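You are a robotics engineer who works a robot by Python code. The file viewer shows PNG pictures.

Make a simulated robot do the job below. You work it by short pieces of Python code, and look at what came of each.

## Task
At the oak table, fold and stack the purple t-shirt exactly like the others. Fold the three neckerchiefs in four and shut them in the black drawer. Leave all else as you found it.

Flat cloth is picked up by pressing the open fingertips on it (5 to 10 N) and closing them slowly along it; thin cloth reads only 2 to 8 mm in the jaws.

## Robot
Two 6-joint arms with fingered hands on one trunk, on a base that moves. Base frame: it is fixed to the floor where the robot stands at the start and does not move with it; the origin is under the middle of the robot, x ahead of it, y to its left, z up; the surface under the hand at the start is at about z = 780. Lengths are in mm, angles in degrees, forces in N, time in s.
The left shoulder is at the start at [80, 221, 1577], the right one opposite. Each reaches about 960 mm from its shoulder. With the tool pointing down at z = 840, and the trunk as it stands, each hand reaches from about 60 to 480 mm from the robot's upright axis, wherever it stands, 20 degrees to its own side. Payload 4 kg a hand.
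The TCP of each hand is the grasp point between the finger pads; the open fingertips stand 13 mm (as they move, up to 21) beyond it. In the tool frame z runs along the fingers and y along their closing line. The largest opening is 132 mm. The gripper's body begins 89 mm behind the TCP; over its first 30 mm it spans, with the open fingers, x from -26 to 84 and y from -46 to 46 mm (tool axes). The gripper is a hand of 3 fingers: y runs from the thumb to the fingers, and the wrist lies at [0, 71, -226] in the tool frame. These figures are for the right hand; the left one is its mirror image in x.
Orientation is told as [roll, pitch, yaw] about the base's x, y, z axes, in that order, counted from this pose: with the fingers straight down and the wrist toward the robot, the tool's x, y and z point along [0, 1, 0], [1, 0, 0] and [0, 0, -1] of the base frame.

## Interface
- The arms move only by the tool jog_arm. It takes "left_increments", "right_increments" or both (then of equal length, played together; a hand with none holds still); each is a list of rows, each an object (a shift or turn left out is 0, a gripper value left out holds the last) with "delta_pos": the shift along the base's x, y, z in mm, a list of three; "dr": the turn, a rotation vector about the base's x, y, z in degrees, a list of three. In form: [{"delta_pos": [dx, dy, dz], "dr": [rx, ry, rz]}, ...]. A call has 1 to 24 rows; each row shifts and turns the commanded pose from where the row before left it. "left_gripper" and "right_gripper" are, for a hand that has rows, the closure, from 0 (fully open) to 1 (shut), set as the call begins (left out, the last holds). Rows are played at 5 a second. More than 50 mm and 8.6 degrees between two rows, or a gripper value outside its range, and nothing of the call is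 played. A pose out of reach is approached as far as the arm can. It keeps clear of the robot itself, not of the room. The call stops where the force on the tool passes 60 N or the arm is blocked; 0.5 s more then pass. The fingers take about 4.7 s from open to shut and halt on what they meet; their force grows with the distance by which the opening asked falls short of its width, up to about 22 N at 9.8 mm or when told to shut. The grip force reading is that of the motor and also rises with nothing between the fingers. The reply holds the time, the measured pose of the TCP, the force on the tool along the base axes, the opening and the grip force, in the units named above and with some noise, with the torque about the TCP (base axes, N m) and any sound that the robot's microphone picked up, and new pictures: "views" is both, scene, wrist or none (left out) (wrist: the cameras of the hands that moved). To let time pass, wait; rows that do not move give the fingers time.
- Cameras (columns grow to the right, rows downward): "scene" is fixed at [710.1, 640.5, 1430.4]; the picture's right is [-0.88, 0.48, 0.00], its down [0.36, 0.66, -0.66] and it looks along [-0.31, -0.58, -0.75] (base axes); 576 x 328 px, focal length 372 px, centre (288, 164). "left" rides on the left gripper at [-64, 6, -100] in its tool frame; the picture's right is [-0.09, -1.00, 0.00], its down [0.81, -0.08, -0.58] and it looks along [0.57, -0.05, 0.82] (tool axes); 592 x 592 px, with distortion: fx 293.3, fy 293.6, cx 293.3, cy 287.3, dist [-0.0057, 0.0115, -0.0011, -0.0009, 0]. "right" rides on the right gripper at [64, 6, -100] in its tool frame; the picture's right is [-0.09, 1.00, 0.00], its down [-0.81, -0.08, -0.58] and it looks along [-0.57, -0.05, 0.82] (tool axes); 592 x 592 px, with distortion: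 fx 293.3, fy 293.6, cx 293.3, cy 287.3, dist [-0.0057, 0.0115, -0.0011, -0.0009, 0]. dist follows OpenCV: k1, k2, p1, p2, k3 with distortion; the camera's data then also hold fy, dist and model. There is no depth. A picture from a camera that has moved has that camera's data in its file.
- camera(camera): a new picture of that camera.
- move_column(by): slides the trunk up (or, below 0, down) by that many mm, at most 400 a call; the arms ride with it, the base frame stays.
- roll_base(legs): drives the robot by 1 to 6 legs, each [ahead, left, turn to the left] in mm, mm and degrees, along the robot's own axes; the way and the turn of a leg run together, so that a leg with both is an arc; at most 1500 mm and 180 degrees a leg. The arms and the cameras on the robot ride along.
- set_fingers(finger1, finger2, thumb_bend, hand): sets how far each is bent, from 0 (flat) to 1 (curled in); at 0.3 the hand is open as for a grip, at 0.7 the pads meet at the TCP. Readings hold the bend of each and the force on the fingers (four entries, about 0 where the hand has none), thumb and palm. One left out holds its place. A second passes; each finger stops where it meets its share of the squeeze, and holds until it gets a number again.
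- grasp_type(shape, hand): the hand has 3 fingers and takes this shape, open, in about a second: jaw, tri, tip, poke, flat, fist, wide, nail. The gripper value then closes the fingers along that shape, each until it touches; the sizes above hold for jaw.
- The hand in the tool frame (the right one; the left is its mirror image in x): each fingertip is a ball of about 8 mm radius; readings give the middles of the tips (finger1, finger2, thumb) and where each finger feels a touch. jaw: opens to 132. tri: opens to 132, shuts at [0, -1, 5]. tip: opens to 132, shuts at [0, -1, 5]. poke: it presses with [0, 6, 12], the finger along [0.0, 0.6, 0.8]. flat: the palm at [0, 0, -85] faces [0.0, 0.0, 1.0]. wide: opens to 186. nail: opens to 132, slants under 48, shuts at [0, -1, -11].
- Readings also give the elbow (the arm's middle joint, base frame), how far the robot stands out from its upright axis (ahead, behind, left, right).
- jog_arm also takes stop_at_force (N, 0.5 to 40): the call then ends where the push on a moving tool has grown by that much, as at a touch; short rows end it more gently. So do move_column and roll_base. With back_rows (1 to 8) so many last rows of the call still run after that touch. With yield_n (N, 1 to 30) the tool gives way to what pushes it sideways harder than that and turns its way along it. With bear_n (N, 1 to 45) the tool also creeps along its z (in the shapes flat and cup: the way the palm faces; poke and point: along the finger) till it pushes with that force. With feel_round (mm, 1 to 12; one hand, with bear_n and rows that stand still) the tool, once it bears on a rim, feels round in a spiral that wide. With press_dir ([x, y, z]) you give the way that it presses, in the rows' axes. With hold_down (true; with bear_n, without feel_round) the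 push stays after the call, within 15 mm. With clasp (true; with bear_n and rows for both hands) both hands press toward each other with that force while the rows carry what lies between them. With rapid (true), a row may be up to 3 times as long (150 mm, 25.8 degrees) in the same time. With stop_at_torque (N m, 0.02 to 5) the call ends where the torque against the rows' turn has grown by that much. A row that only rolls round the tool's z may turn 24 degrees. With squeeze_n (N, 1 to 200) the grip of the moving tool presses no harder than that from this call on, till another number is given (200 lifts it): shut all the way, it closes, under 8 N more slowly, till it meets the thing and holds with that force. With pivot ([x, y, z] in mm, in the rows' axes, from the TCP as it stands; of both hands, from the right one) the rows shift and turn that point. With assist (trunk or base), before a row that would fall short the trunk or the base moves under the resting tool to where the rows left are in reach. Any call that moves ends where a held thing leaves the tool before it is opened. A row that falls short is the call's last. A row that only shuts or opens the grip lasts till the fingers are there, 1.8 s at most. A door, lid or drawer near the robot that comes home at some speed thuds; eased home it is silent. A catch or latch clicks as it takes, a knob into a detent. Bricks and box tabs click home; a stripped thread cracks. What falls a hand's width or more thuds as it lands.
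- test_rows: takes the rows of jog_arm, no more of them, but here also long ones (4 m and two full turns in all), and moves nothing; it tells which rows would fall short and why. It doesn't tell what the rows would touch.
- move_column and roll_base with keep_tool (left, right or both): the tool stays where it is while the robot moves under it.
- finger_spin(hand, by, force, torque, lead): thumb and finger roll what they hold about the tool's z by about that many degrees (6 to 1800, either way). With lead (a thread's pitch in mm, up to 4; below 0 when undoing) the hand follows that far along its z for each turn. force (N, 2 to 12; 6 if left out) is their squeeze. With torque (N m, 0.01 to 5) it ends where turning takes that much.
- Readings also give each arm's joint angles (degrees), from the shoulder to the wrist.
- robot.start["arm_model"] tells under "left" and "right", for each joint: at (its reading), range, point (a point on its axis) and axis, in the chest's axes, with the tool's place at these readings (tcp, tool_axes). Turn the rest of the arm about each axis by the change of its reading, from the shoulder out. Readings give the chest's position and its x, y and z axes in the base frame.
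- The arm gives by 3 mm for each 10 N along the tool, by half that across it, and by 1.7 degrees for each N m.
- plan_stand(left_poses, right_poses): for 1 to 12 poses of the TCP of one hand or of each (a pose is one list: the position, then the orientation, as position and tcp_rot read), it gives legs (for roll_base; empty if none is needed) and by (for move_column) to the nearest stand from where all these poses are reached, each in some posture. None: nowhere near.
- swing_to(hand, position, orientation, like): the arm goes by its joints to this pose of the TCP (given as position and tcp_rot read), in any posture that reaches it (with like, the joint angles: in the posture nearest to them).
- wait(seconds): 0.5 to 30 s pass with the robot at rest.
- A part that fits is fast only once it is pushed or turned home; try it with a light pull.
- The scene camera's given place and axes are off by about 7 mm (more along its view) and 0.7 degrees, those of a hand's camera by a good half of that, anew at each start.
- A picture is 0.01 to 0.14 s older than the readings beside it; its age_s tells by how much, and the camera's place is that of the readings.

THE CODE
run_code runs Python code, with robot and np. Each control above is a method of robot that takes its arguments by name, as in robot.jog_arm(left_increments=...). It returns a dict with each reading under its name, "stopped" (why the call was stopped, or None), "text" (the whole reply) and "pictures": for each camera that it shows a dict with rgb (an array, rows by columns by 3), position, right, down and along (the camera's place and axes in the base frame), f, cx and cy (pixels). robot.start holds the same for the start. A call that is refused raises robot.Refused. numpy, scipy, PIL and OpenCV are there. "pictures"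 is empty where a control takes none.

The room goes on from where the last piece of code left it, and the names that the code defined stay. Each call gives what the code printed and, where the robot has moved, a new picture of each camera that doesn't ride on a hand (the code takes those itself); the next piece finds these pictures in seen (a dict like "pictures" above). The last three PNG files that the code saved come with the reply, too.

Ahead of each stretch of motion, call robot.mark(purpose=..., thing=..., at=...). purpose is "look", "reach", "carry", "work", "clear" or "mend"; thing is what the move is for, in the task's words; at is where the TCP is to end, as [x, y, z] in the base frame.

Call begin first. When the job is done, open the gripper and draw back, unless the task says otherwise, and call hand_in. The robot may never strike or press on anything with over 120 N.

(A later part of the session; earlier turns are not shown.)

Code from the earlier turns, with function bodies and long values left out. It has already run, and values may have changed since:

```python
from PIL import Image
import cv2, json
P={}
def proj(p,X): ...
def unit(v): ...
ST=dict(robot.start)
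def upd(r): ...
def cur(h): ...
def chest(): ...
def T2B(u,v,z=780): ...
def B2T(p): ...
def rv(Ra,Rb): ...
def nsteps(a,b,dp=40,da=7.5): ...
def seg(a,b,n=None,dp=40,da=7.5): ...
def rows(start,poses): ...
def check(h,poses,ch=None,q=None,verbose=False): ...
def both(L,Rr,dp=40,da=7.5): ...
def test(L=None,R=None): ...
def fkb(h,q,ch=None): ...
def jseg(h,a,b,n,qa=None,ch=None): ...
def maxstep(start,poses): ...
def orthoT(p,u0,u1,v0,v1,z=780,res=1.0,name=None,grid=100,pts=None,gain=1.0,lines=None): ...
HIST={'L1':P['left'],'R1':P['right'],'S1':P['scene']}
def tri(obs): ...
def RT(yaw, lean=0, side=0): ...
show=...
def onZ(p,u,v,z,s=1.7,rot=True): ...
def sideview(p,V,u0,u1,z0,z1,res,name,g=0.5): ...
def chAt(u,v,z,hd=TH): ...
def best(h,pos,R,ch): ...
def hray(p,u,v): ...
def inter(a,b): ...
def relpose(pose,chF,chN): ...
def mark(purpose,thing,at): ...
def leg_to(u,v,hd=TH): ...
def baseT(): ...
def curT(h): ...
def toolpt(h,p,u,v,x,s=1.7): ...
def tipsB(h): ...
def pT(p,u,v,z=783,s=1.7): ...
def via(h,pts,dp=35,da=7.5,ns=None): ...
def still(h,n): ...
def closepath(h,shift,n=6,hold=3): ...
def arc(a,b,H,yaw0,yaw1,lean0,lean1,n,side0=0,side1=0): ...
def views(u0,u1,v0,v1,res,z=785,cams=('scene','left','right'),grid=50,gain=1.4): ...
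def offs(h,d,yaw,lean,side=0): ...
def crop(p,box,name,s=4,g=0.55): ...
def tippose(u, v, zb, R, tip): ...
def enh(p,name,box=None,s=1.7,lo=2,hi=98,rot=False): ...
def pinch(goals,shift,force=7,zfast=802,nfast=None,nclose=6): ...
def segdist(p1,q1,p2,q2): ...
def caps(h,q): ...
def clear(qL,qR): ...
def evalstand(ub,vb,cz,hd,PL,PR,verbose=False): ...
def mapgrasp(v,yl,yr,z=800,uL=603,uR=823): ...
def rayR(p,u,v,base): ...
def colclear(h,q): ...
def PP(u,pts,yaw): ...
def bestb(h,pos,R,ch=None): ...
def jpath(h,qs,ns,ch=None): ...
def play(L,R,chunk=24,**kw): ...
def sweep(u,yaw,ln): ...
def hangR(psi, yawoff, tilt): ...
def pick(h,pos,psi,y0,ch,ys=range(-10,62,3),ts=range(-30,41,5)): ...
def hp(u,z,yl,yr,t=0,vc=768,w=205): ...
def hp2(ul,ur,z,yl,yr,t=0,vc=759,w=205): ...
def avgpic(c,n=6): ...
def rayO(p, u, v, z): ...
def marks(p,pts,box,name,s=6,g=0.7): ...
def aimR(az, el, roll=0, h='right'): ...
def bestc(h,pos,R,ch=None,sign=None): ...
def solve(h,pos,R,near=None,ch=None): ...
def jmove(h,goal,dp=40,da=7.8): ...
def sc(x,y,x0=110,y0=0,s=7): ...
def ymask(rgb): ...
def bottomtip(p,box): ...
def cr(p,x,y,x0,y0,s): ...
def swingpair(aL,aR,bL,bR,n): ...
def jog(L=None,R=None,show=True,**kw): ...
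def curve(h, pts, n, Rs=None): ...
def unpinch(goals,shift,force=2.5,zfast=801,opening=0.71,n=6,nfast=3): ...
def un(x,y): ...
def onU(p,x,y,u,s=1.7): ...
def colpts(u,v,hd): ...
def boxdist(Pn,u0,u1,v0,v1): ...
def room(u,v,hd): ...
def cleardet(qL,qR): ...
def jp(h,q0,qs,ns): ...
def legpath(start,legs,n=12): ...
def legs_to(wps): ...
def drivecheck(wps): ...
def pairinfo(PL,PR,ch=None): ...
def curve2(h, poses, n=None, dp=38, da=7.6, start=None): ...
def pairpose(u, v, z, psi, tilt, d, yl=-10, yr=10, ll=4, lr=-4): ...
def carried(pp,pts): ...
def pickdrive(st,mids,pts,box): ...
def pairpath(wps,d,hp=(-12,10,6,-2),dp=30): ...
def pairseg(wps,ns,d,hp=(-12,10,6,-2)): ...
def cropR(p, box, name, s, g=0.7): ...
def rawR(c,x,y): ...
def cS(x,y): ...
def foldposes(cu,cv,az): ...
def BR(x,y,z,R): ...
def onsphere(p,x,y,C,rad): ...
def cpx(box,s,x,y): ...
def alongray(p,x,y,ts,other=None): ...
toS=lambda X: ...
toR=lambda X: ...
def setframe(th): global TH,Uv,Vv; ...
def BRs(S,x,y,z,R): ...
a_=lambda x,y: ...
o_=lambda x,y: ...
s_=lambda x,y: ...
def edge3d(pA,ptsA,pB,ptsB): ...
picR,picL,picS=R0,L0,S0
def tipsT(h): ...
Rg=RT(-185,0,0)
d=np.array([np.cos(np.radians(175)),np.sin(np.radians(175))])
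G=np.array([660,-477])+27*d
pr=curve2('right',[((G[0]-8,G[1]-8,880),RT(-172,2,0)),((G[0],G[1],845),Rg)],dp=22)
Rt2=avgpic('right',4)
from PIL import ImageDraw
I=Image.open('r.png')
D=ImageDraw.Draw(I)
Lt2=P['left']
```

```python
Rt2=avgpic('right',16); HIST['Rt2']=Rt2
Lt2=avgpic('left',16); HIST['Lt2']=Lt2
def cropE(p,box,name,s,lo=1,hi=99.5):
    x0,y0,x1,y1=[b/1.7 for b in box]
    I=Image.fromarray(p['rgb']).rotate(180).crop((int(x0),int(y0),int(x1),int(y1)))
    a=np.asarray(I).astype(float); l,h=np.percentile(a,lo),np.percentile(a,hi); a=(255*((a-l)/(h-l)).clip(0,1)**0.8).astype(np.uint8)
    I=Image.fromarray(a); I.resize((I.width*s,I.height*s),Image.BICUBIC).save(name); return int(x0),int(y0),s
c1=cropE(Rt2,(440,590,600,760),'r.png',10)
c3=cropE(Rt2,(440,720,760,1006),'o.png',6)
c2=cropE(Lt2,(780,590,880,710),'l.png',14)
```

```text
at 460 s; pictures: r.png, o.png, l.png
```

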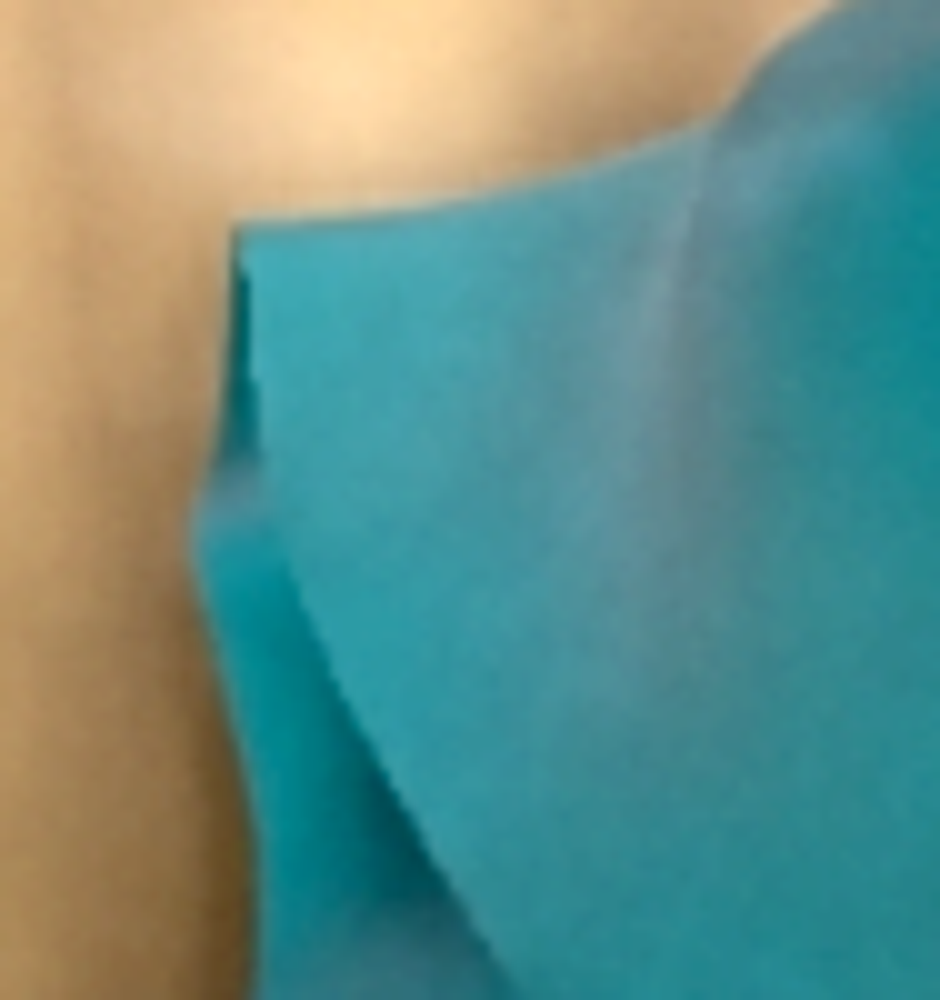

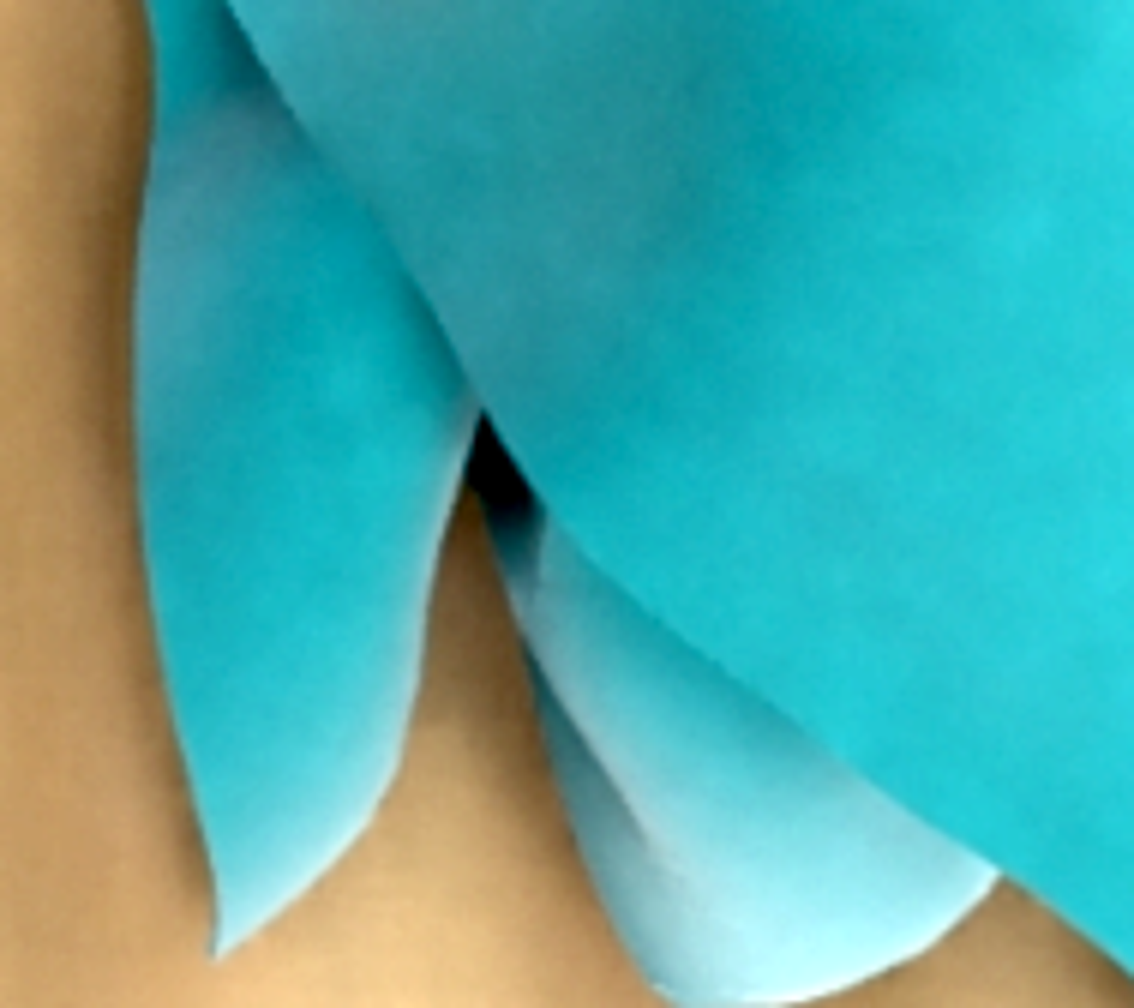

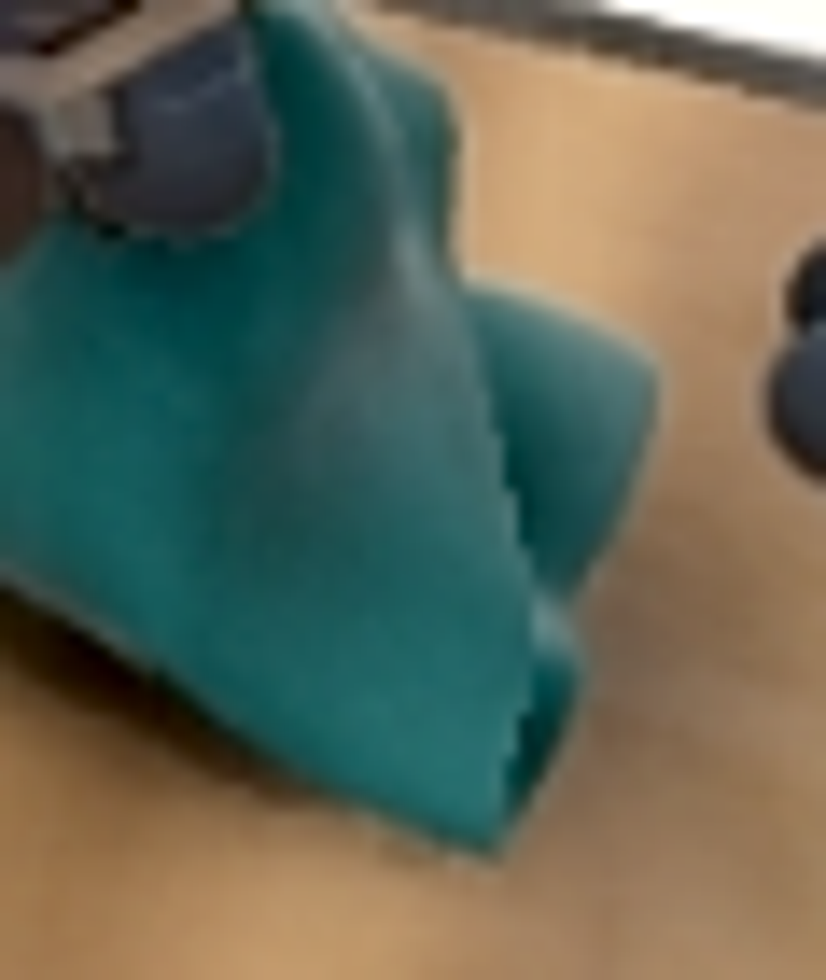

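```python
def inview(p,X):
    x,y=proj(p,T2B(*X)); return 0<x<p['rgb'].shape[1] and 0<y<p['rgb'].shape[0]
for k,p in HIST.items():
    try: print(k,np.round(B2T(p['position'])),[inview(p,X) for X in [(620,-480,790),(740,-560,800),(860,-500,790),(850,-620,790)]], round(np.linalg.norm(B2T(p['position'])-[740,-550,800])))
    except Exception as e: print(k,e)
c1=cropE(HIST['Ro3'],(290,640,600,1006),'r.png',5)
St2=avgpic('scene',16)
def cropS(p,box,name,s,lo=1,hi=99.5):
    x0,y0,x1,y1=box; a=p['rgb'][y0:y1,x0:x1].astype(float); l,h=np.percentile(a,lo),np.percentile(a,hi); a=(255*((a-l)/(h-l)).clip(0,1)**0.8).astype(np.uint8)
    I=Image.fromarray(a); I.resize((I.width*s,I.height*s),Image.BICUBIC).save(name)
cropS(picS,(10,62,125,140),'s.png',10)
```

```text
L1 [ 559.  466. 1270.] [np.False_, np.False_, np.False_, np.False_] 1134
R1 [ 365. -412. 1242.] [np.True_, np.True_, np.True_, np.True_] 596
S1 [ 859.  420. 1430.] [np.True_, np.True_, np.True_, np.True_] 1163
L0 [509. 145. 978.] [np.False_, np.False_, np.False_, np.False_] 754
R2 [ 104. -468. 1019.] [np.True_, np.True_, np.True_, np.True_] 678
R0 [ 534. -164. 1041.] [np.True_, np.True_, np.False_, np.False_] 499
L2 [ 928.  428. 1038.] [np.False_, np.True_, np.True_, np.True_] 1024
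R3 [ 851. -176. 1038.] [np.False_, np.False_, np.False_, np.False_] 457
L3 [ 545.  408. 1043.] [np.False_, np.False_, np.False_, np.False_] 1007
R4 [ 891.  400. 1042.] [np.False_, np.False_, np.False_, np.False_] 992
L4 [ 544.  321. 1289.] [np.False_, np.False_, np.False_, np.False_] 1017
R5 [ 876.  335. 1293.] [np.False_, np.False_, np.False_, np.False_] 1022
Y_L [ 8.25e+02 -1.00e+00  1.13e+03] [np.True_, np.True_, np.True_, np.True_] 646
Y_R [ 866. -358. 1130.] [np.True_, np.False_, np.False_, np.False_] 402
Lor [ 182. -254.  906.] [np.True_, np.True_, np.True_, np.True_] 641
Lor2 [ 152. -116.  984.] [np.True_, np.True_, np.True_, np.True_] 753
Rh [ 150. -327.  743.] [np.True_, np.True_, np.True_, np.True_] 634
Sd [ 859.  420. 1430.] [np.True_, np.True_, np.True_, np.True_] 1163
Ld [ 153. -116.  984.] [np.True_, np.True_, np.True_, np.True_] 753
So [ 859.  420. 1430.] [np.True_, np.True_, np.True_, np.True_] 1163
Lo3 [ 442. -137.  995.] [np.True_, np.True_, np.True_, np.True_] 545
Ro3 [ 493. -532. 1099.] [np.True_, np.True_, np.True_, np.False_] 389
oR1 [ 511. -251. 1138.] [np.False_, np.False_, np.False_, np.False_] 506
oS1 [ 859.  420. 1430.] [np.True_, np.True_, np.True_, np.True_] 1163
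oR2 [ 662. -222. 1089.] [np.False_, np.False_, np.False_, np.False_] 444
St [ 859.  420. 1430.] [np.True_, np.True_, np.True_, np.True_] 1163
Lt [ 652.  -40. 1019.] [np.True_, np.True_, np.True_, np.True_] 562
Rt [ 621. -580. 1029.] [np.True_, np.False_, np.False_, np.False_] 260
Rt2 [ 622. -538.  945.] [np.True_, np.False_, np.False_, np.False_] 188
Lt2 [ 652.  -40. 1019.] [np.True_, np.True_, np.True_, np.True_] 562
at 460 s; pictures: r.png, s.png
```

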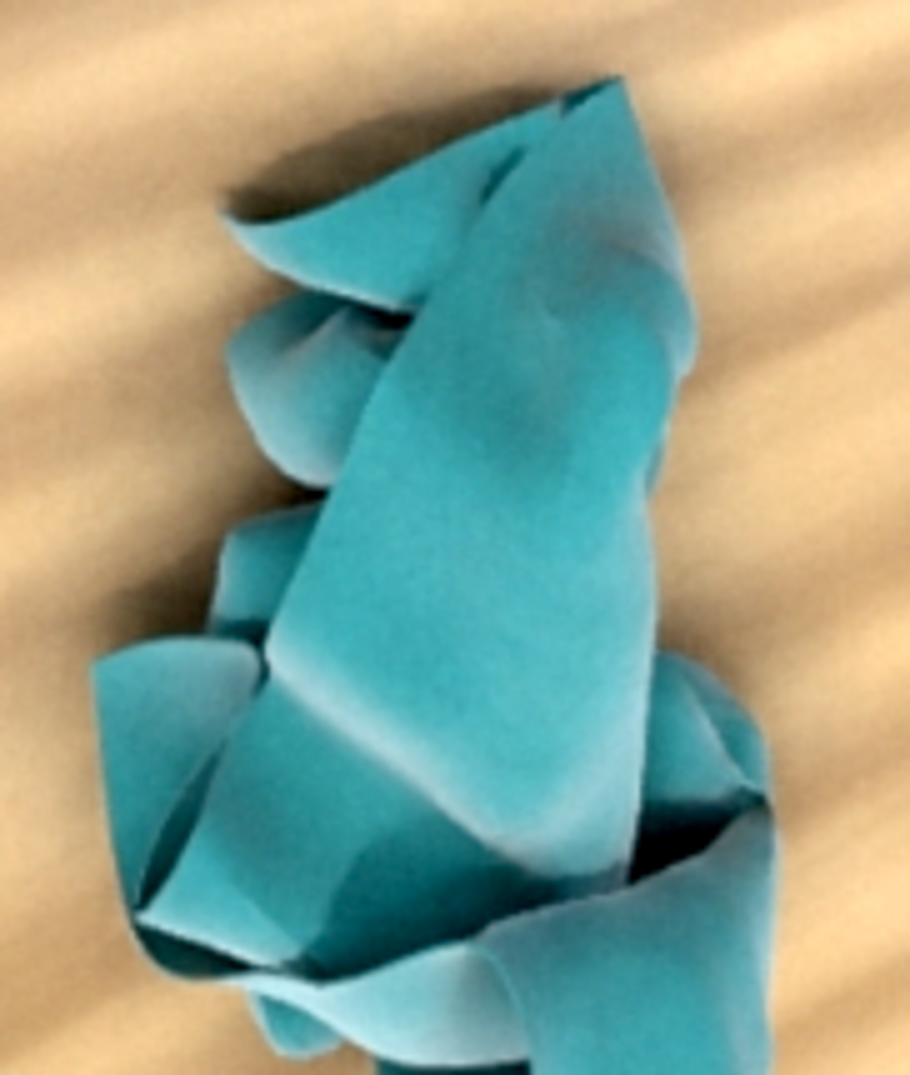

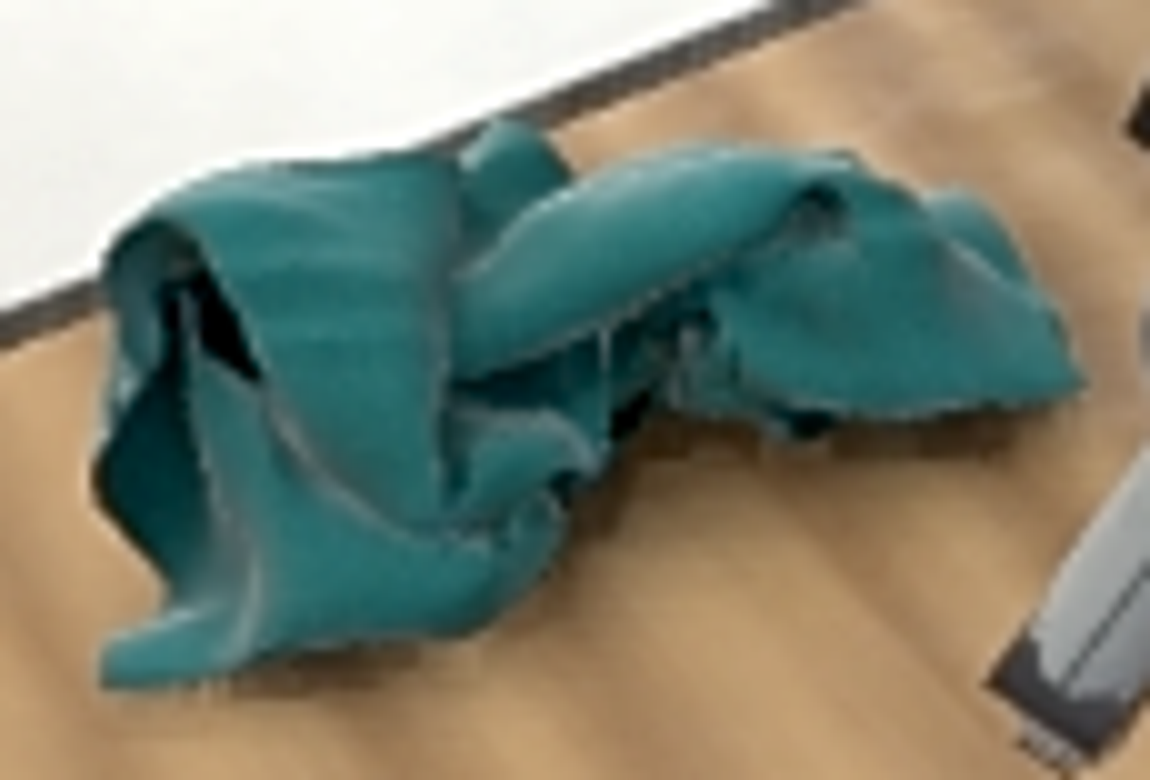

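```python
ims=[]
for k in ('Lor','Lor2','R2','R1','Lo3','Y_L'):
    p=HIST[k]; X=T2B(650,-535,795); d=unit(X-p['position']); rgt=unit(np.cross(d,[0,0,1.])); dn=np.cross(d,rgt)
    a=np.linspace(-110,110,500); b=np.linspace(-70,70,318); A_,B_=np.meshgrid(a,b)
    uv=proj(p,X+A_[...,None]*rgt+B_[...,None]*dn); uv=np.nan_to_num(uv,nan=-10).clip(-10,5000).astype(np.float32)
    im=cv2.remap(p['rgb'],uv[...,0],uv[...,1],cv2.INTER_CUBIC).astype(float); im=(255*(im/max(np.percentile(im,99),1)).clip(0,1)**0.7).astype(np.uint8)
    im=cv2.putText(np.ascontiguousarray(im),k,(5,20),0,0.7,(255,255,0),2); ims.append(im)
Image.fromarray(np.vstack([np.hstack(ims[0:2]),np.hstack(ims[2:4]),np.hstack(ims[4:6])])).save('o.png')
c4=cropE(picR,(440,600,680,900),'r.png',6)
```

```text
at 460 s; pictures: o.png, r.png
```

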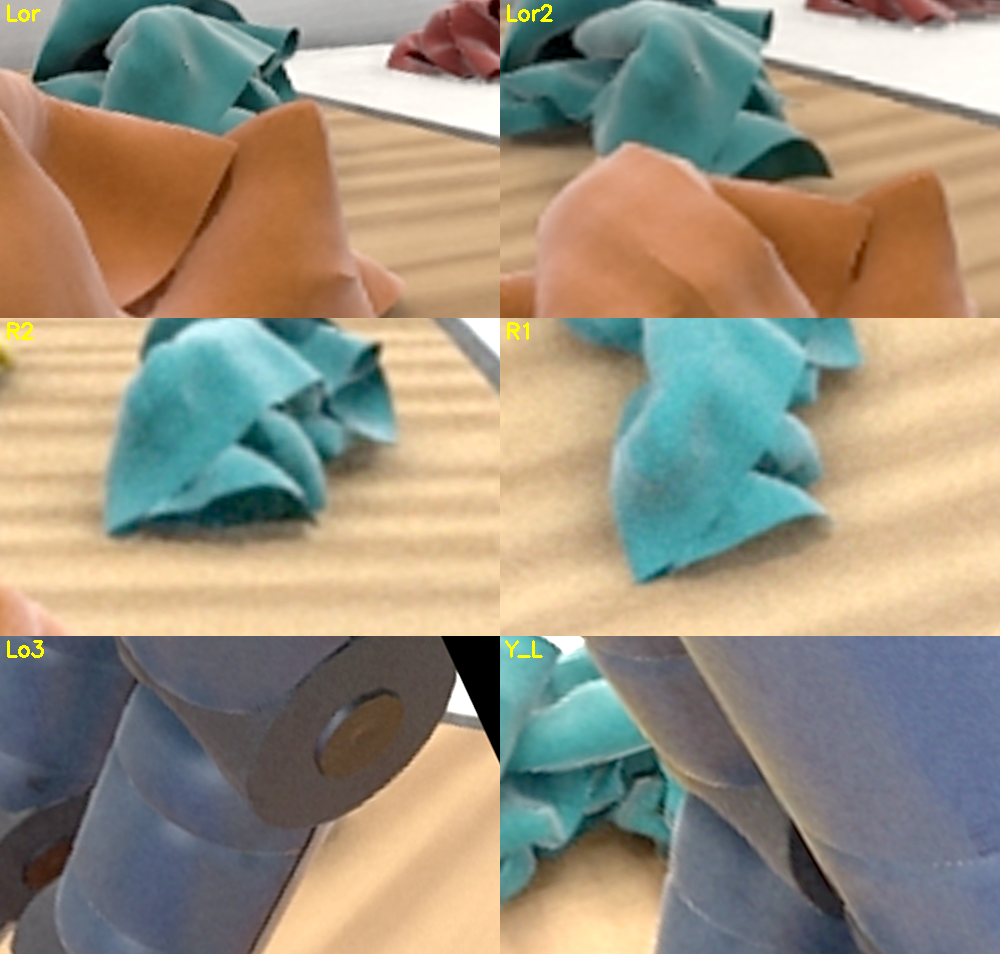

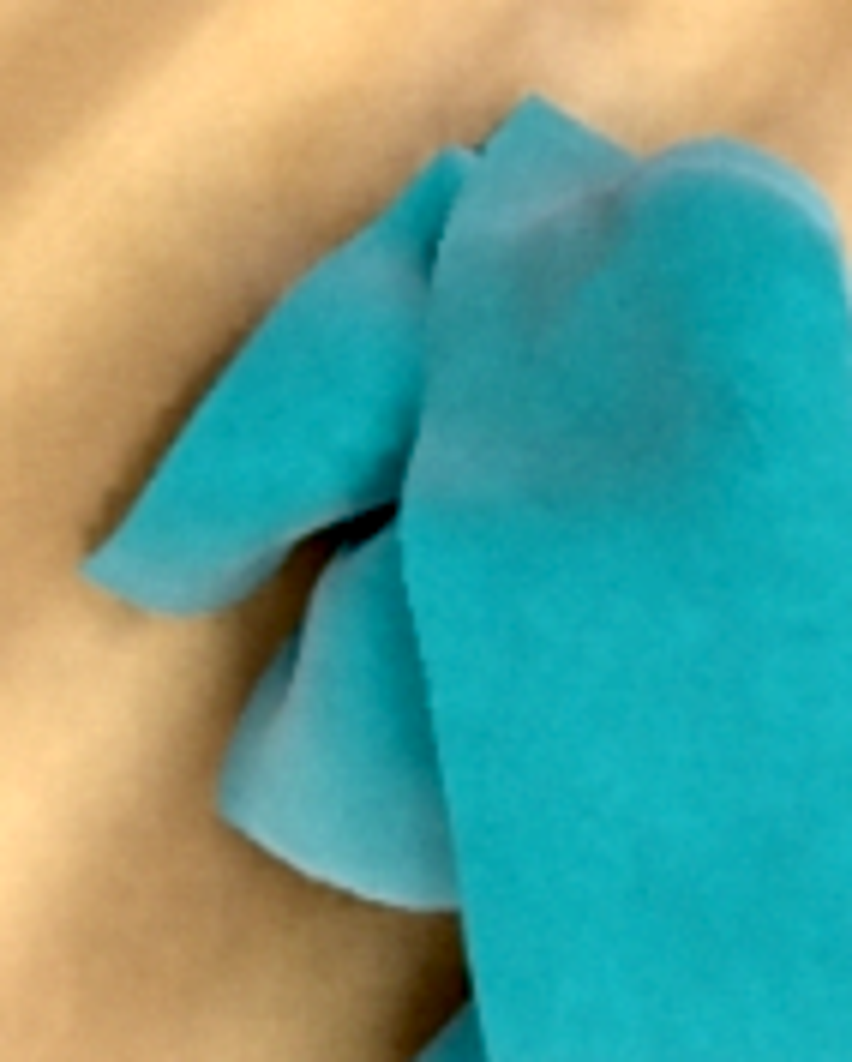

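```python
c3=cropE(Rt2,(440,720,760,1006),'o.png',6); c1b=cropE(Rt2,(440,590,600,760),'o.png',10); c5=cropE(HIST['Ro3'],(290,640,600,1006),'o.png',5)
Ro3=HIST['Ro3']
X,e=tri([(Rt2,*rawR(c3,216,960),1),(picR,*rawR(c4,82,572),1),(Ro3,*rawR(c5,220,207),1)]); print('B',np.round(B2T(X),1),e)
X,e=tri([(Rt2,*rawR(c1b,235,220),1),(picR,*rawR(c4,533,93),1),(Ro3,*rawR(c5,622,77),1)]); print('A',np.round(B2T(X),1),e)
fr2=[rawR(c3,*q) for q in [(214,900),(195,800),(165,670),(142,530),(134,380),(138,250),(155,110),(148,0)]]
fr3=[rawR(c5,*q) for q in [(220,207),(245,222),(280,218),(330,200),(400,168),(470,138),(540,108),(565,97),(622,77)]]
print('front edge'); 
for x in edge3d(Rt2,fr2,Ro3,fr3): print(x)
bk2=[rawR(c3,*q) for q in [(290,890),(370,815),(400,760),(425,620),(450,510),(480,405)]]
bk1=[rawR(c4,*q) for q in [(82,572),(130,603),(180,614),(230,600),(290,548),(340,520),(398,495)]]
bk3=[rawR(c5,*q) for q in [(220,207),(245,245),(290,275),(350,297),(412,312)]]
print('back silhouette')
for x in edge3d(Rt2,bk2,Ro3,bk3): print(x)
eb2=[rawR(c3,*q) for q in [(230,0),(340,175),(420,290),(480,405),(570,540),(750,680),(1000,870)]]
eb3=[rawR(c5,*q) for q in [(622,77),(560,130),(490,205),(430,295),(385,370),(340,470),(300,570),(268,650)]]
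print('top layer edge')
for x in edge3d(Rt2,eb2,Ro3,eb3): print(x)
print('lobe',[pT(Rt2,*rawR(c3,*q),z=782,s=1) for q in [(490,520),(540,720),(580,860),(650,990)]])
```

```text
B [ 616.1 -561.5  782.1] [np.float64(0.4), np.float64(0.5), np.float64(0.1)]
A [ 624.1 -471.6  783.7] [np.float64(1.4), np.float64(0.9), np.float64(0.5)]
front edge
([617.0, -557.0, 793.0], 0.0)
([617.0, -552.0, 797.0], 0.0)
([616.0, -545.0, 801.0], 0.0)
([616.0, -537.0, 802.0], 0.0)
([616.0, -529.0, 800.0], 0.1)
([618.0, -520.0, 797.0], 0.1)
([620.0, -510.0, 790.0], 0.0)
([621.0, -501.0, 789.0], 0.1)
back silhouette
([622.0, -557.0, 796.0], 0.0)
([628.0, -555.0, 790.0], 0.0)
([631.0, -552.0, 793.0], 0.0)
([633.0, -545.0, 802.0], 0.1)
([636.0, -540.0, 807.0], 0.0)
([639.0, -535.0, 809.0], 0.1)
top layer edge
([627.0, -506.0, 804.0], 0.1)
([632.0, -520.0, 814.0], 0.1)
([635.0, -528.0, 819.0], 0.0)
([637.0, -535.0, 827.0], 0.1)
([639.0, -542.0, 834.0], 0.1)
([646.0, -548.0, 836.0], 0.0)
([654.0, -557.0, 837.0], 0.0)
lobe [array([ 641.1, -541.2,  782. ]), array([ 641.6, -553.1,  782. ]), array([ 642.2, -560.8,  782. ]), array([ 645. , -567.8,  782. ])]
at 460 s; pictures: o.png
```

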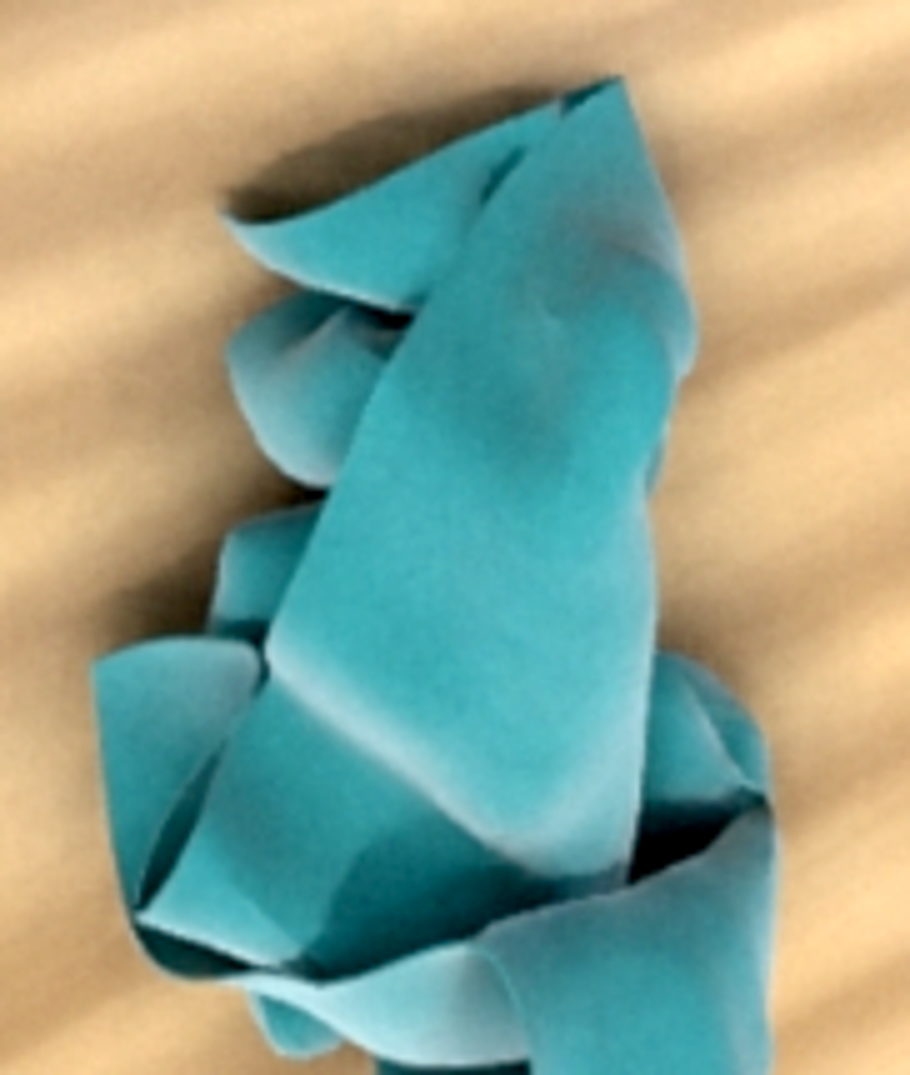

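```python
yw=-83; Rg=RT(yw,0,0); d=np.array([np.cos(np.radians(yw)),np.sin(np.radians(yw))])
G1=np.array([624,-544])+29*d; G2=np.array([623.5,-536])+29*d; print(G1,G2)
pr=curve2('right',[((622,-505,868),RT(-152,0,0)),((620,-555,868),RT(-105,0,0)),((G1[0],G1[1],848),Rg)],dp=22,da=8.2)
print(len(pr),maxstep(cur('right'),pr),check('right',pr+[(T2B(*G2,795),Rg)]))
mark('reach','teal neckerchief',T2B(G2[0],G2[1],795))
r=jog(None,pr)
Rt3=avgpic('right',8); HIST['Rt3']=Rt3
def over(p,pts,name,rot=True):
    show(p,name,rot=rot); I=Image.open(name); D=ImageDraw.Draw(I)
    for X,c in pts:
        q=proj(p,T2B(*X)); x,y=((591-q if rot else q)+.5)*1.7; D.ellipse([x-4,y-4,x+4,y+4],outline=c,width=2)
    I.save(name)
over(Rt3,[((616,-561.5,782),'red'),((624,-544,802),'yellow'),((623.5,-536,781),'white'),((642,-591,780),'white'),((618.5,-594,780),'white')],'r.png')
```

```text
[ 627.53421096 -572.7838384 ] [ 627.03421096 -564.7838384 ]
13 (np.float64(12.0), np.float64(7.8)) (-99, 0, array([  18.41514782,   43.93566292,   31.29000172,   26.68658401,
       -105.2577949 ,   42.62599312]))
t=463.4 stopped=None base=[179.9, 37.0, -6.1] chest_z=1441.0
 right: p=[761.2, -378.1, 847.9] rot=[0.1, -0.1, -67.2] F=[-1.0, -0.7, -0.3] w=38.9 gf=0.0 q=[18.6, 42.1, 0.0, 35.1, 27.0, -106.8, 43.4]
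at 463 s; pictures: scene, r.png
```

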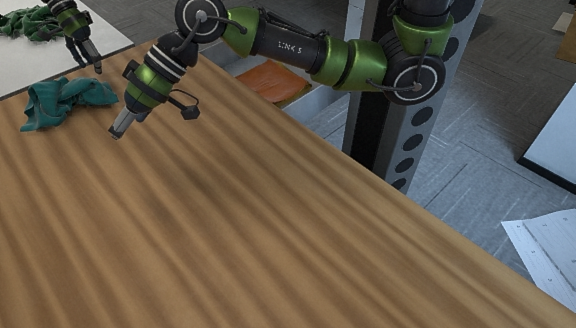

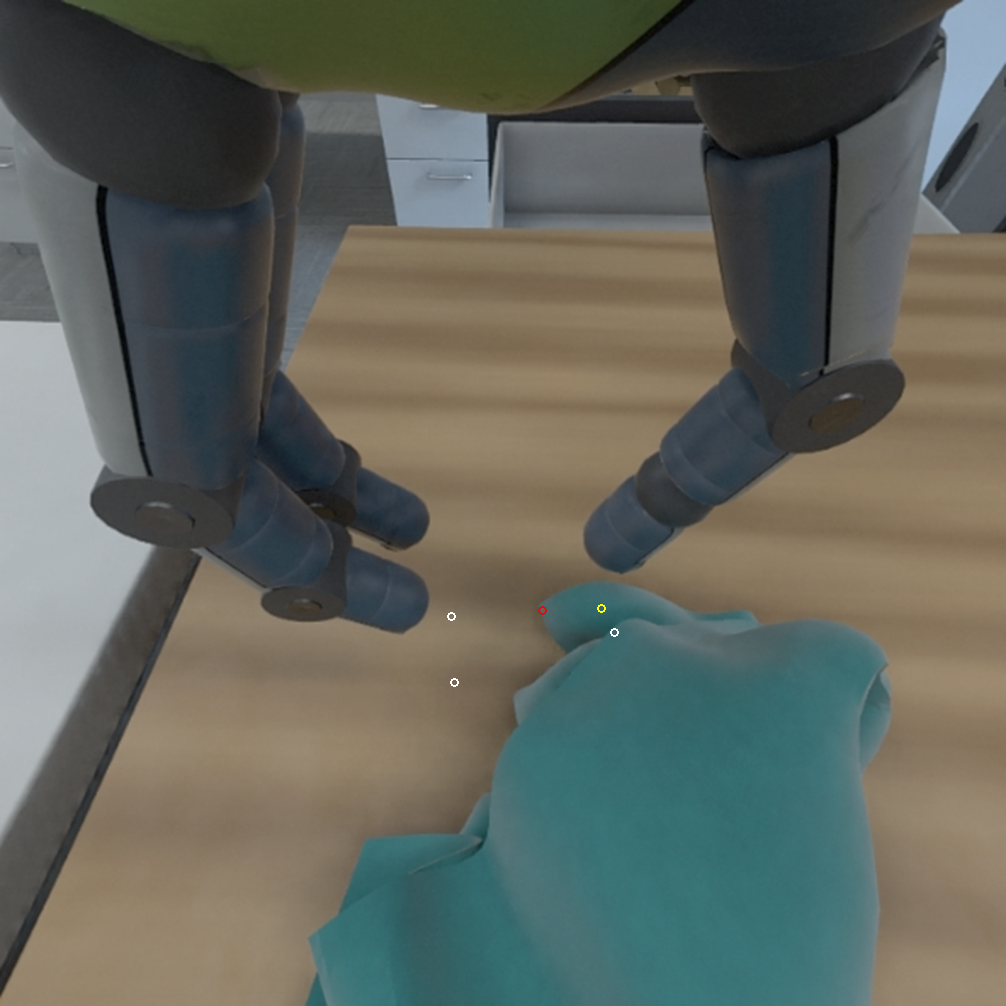

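```python
Rt3=avgpic('right',16); HIST['Rt3']=Rt3
c1=cropE(Rt3,(490,560,780,740),'r.png',6)
c2=cropE(Rt3,(280,760,560,1006),'o.png',6)
(ub,vb),hd=baseT()
for cz in (1441,1411,1391):
  ch=(chest()[0]+[0,0,cz-1441],chest()[1])
  for yw,ln in [(-83,0),(-83,3),(-88,3),(-88,5),(-95,3)]:
    d=np.array([np.cos(np.radians(yw)),np.sin(np.radians(yw))]); g=np.array([623.5,-536])+(29+19)*d
    q,m=solve('right',T2B(*g,793),RT(yw,ln,0),ch=ch); print(cz,yw,ln,None if q is None else np.round(q),round(m))
```

```text
1441 -83 0 None -99
1441 -83 3 None -99
1441 -88 3 None -99
1441 -88 5 None -99
1441 -95 3 None -99
1411 -83 0 None -99
1411 -83 3 None -99
1411 -88 3 [ 21.  45.  24.  29. -97.  41.] 18
1411 -88 5 [ 21.  42.  30.  30. -99.  40.] 16
1411 -95 3 [ 21.  40.  34.  32. -98.  48.] 17
1391 -83 0 [ 19.  50.  18.  26. -99.  39.] 16
1391 -83 3 [  20.   44.   30.   27. -103.   39.] 12
1391 -88 3 [  21.   41.   35.   30. -103.   44.] 12
1391 -88 5 [  21.   40.   39.   31. -104.   44.] 11
1391 -95 3 [  21.   38.   41.   33. -103.   51.] 12
at 463 s; pictures: r.png, o.png
```

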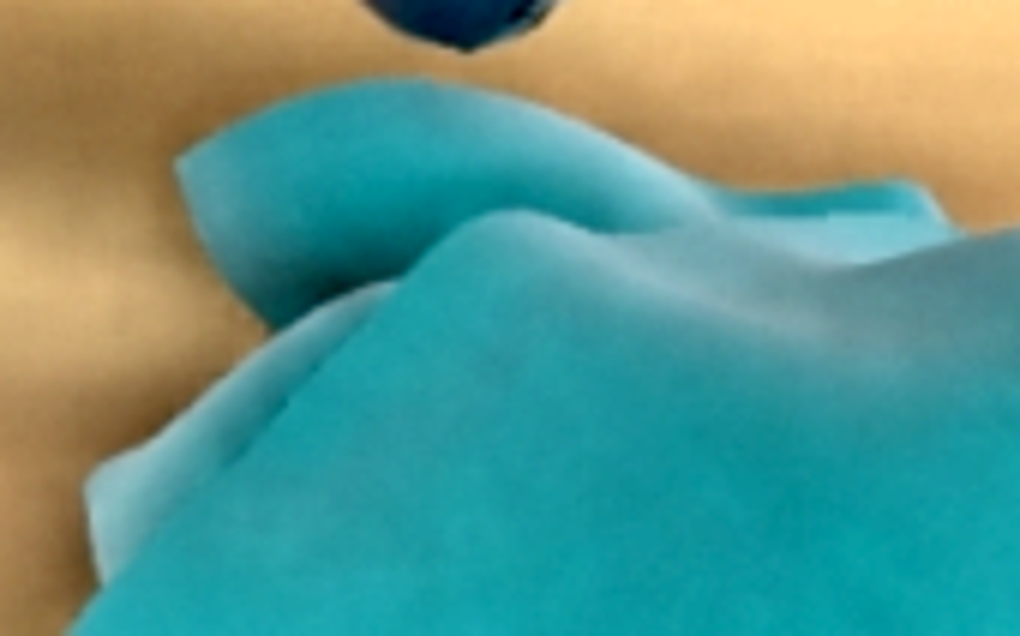

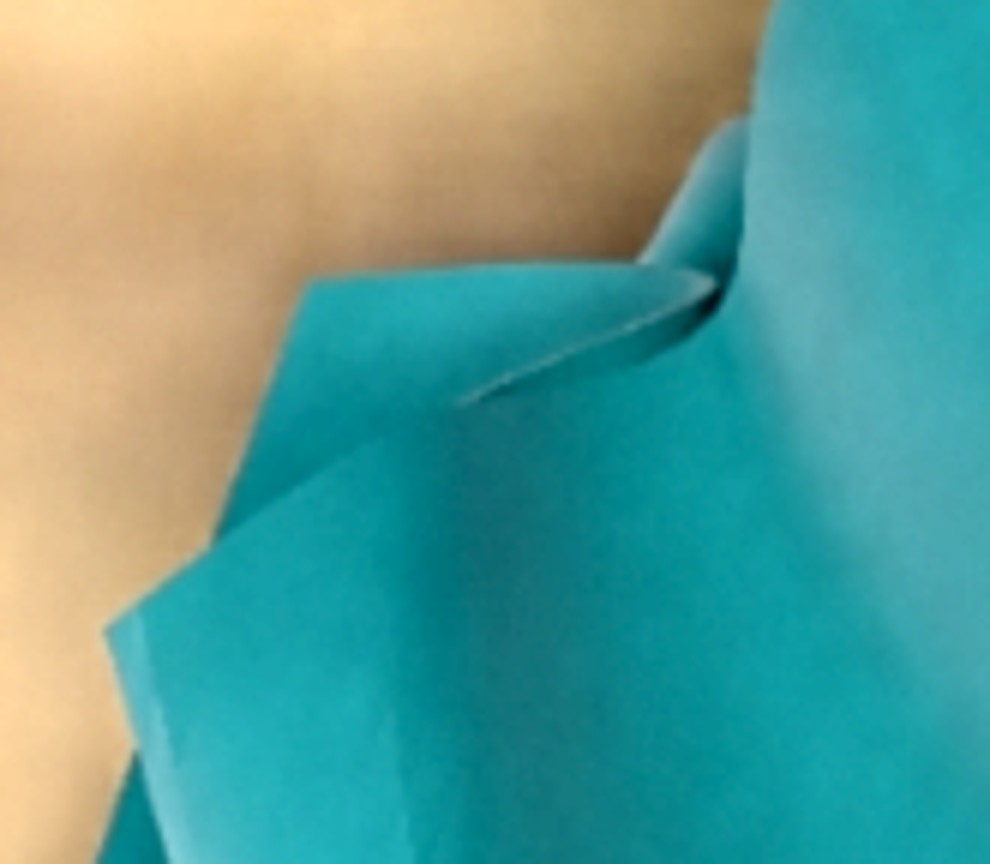

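```python
yw=-91; Rg=RT(yw,3,0); d=np.array([np.cos(np.radians(yw)),np.sin(np.radians(yw))])
G2=np.array([624,-536])+29*d
mark('reach','teal neckerchief',T2B(G2[0],G2[1],795))
r=robot.move_column(by=-32); upd(r); print(r['stopped'],curT('right'),chest()[0])
pr=seg(cur('right'),(T2B(*G2,798),Rg),4)
ck=check('right',pr+[(T2B(*(G2+19*d),793),Rg)]); print(ck); assert ck[0]>0
r=jog(None,pr)
r=jog(None,still('right',4),bear_n=8,press_dir=[0,0,-1])
print(curT('right'),{k:v for k,v in ST.items() if 'right' in k and ('touch' in k or 'finger' in k)})
show(avgpic('right',4),'r.png'); c2=cropE(avgpic('left',8),(740,560,960,720),'l.png',8)
```

```text
None [ 627.1 -573.2  815.9] [ 183.4   37.6 1408.9]
(np.float64(10.1), np.float64(10.8), array([ 21.,  43.,  29.,  31., -98.,  44.]))
t=465.7 stopped=None base=[179.9, 37.0, -6.1] chest_z=1408.9
 right: p=[755.0, -370.8, 798.8] rot=[2.9, 0.0, -74.8] F=[-0.8, 0.0, -0.5] w=38.9 gf=0.0 q=[19.6, 36.4, 0.0, 42.3, 31.8, -103.4, 48.6]
t=466.9 stopped=None base=[179.9, 37.0, -6.1] chest_z=1409.0
 right: p=[755.4, -371.7, 794.8] rot=[2.8, -0.1, -74.9] F=[-2.5, -0.1, 9.1] w=39.6 gf=0.0 q=[19.6, 37.5, 0.0, 39.6, 31.4, -102.0, 47.8]
[ 623.7 -565.5  794.8] {'right_finger forces': [0.0, 6.4, 0.0, 0.0, 3.5, 0.0], 'right_fingertips': [[12.3, 27.5, 4.5], [-12.0, 25.9, 4.3], [-0.3, -29.1, 4.3]], 'right_touch': [None, [-16.5, 26.9, 14.0], [-5.1, -32.0, 14.1]]}
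at 467 s; pictures: scene, r.png, l.png
```

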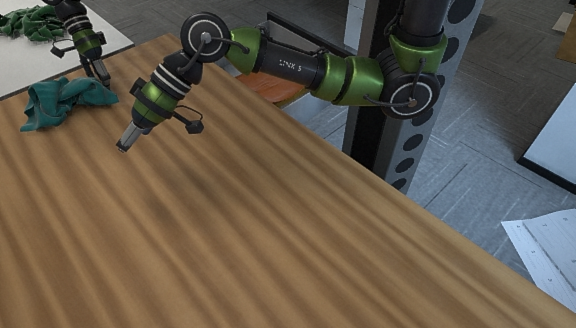

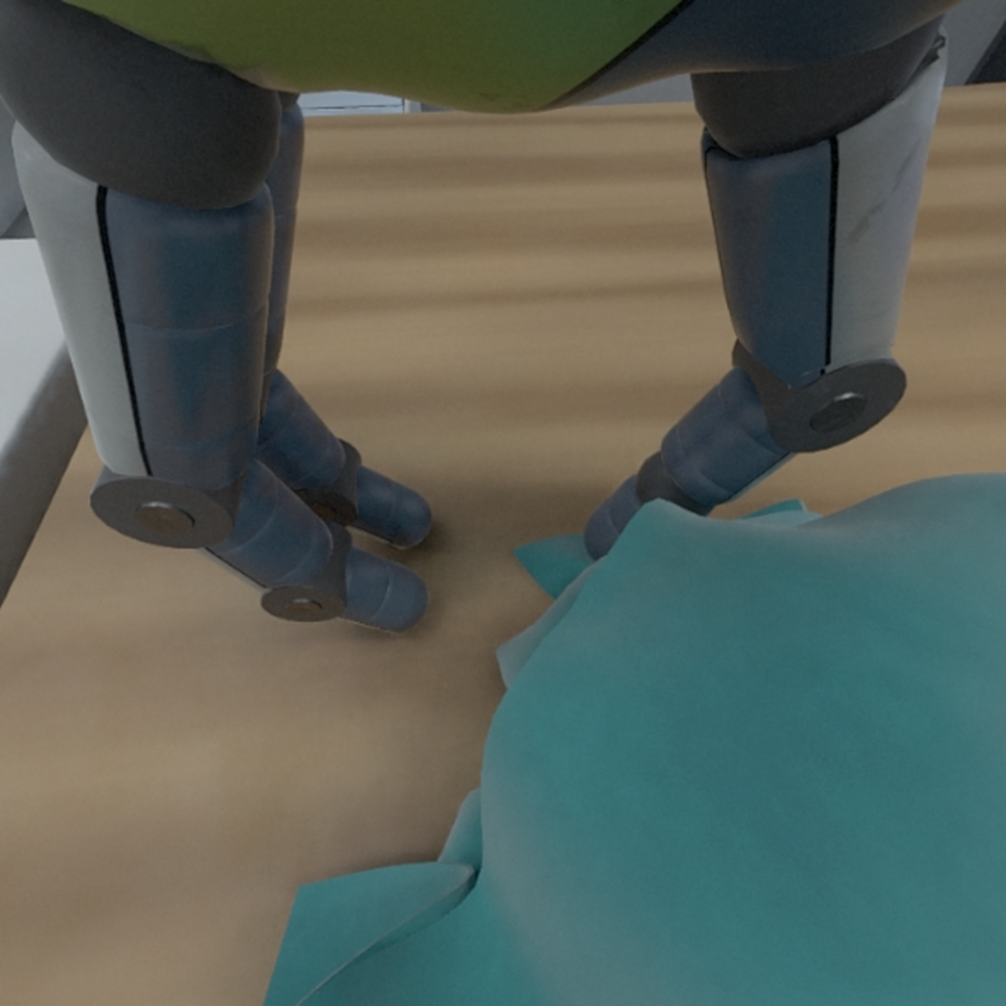

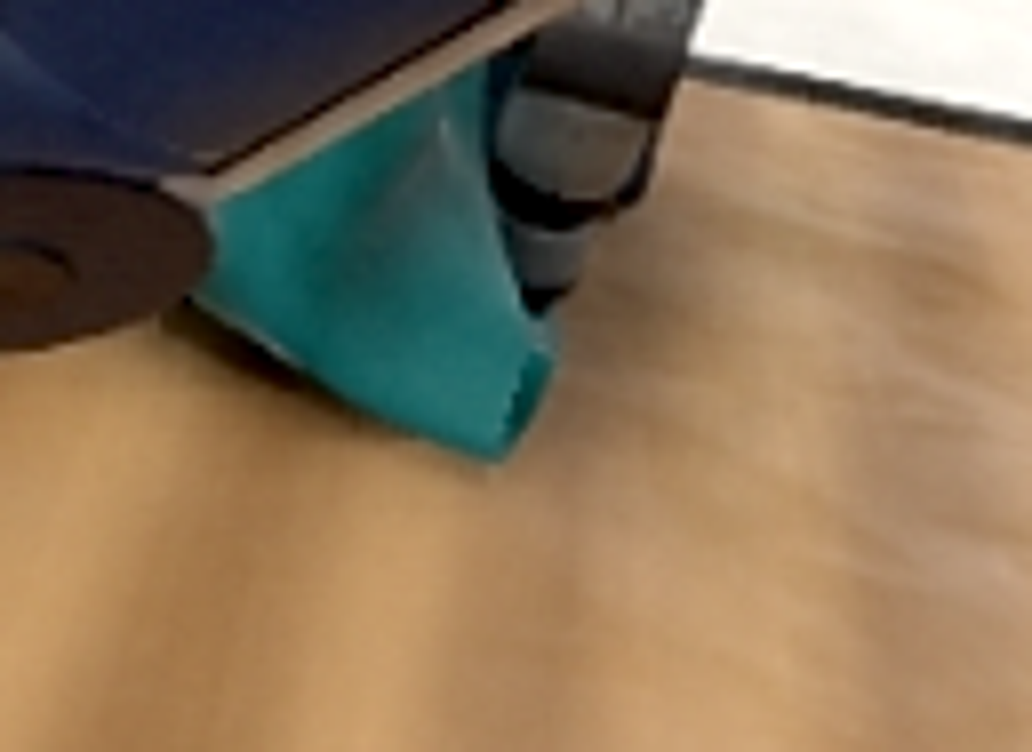

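```python
mark('work','teal neckerchief',cur('right')[0]+19*cur('right')[1][:,1])
r=jog(None,closepath('right',19,6),bear_n=9,press_dir=[0,0,-1],right_gripper=1)
print(curT('right'),{k:v for k,v in ST.items() if 'right' in k and ('touch' in k or 'finger' in k)})
show(avgpic('right',4),'r.png')
```

```text
t=469.4 stopped=None base=[179.9, 37.1, -6.1] chest_z=1409.1
 right: p=[760.6, -387.8, 796.2] rot=[3.0, 0.3, -74.7] F=[-2.3, 3.8, 11.4] w=0.0 gf=0.0 q=[21.0, 42.0, 0.0, 31.4, 30.8, -99.8, 44.6]
[ 624.2 -582.4  796.2] {'right_finger forces': [0.0, 0.1, 0.0, 0.0, 12.9, 0.0], 'right_fingertips': [[12.1, 3.2, 7.0], [-12.2, 1.0, 5.4], [0.4, -9.4, 5.1]], 'right_touch': [None, None, [-5.3, -10.0, 15.3]]}
at 469 s; pictures: scene, r.png
```

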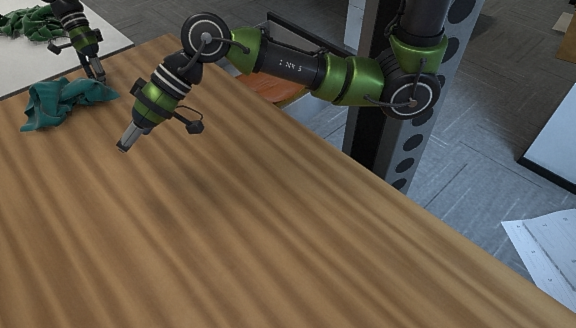

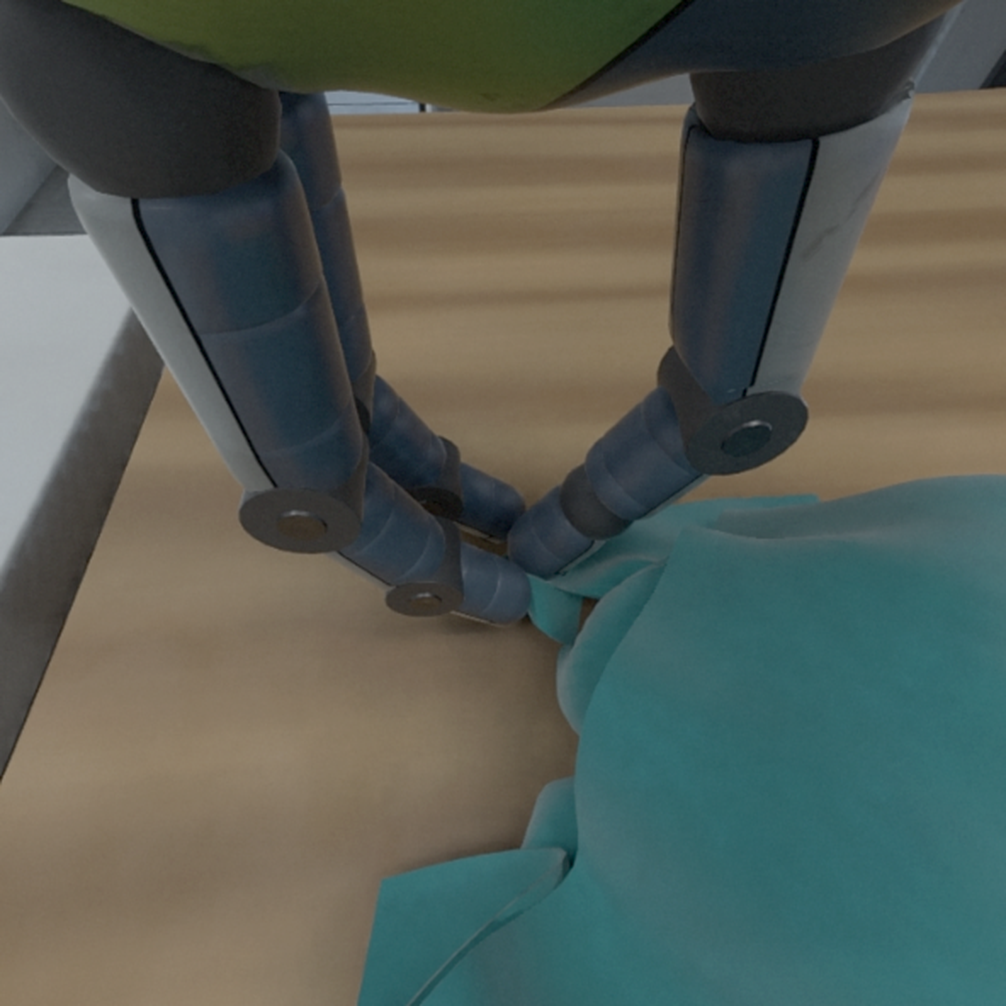

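```python
Rt4=avgpic('right',16); HIST['Rt4']=Rt4
c1=cropE(Rt4,(420,470,720,700),'r.png',6)
c2=cropE(avgpic('left',16),(740,540,960,720),'l.png',8)
cropS(avgpic('scene',16),(60,50,140,115),'s.png',12)
r=robot.camera(camera='right'); print(r['text'][:1500])
```

```text
taken
at 469 s; pictures: r.png, l.png, s.png
```

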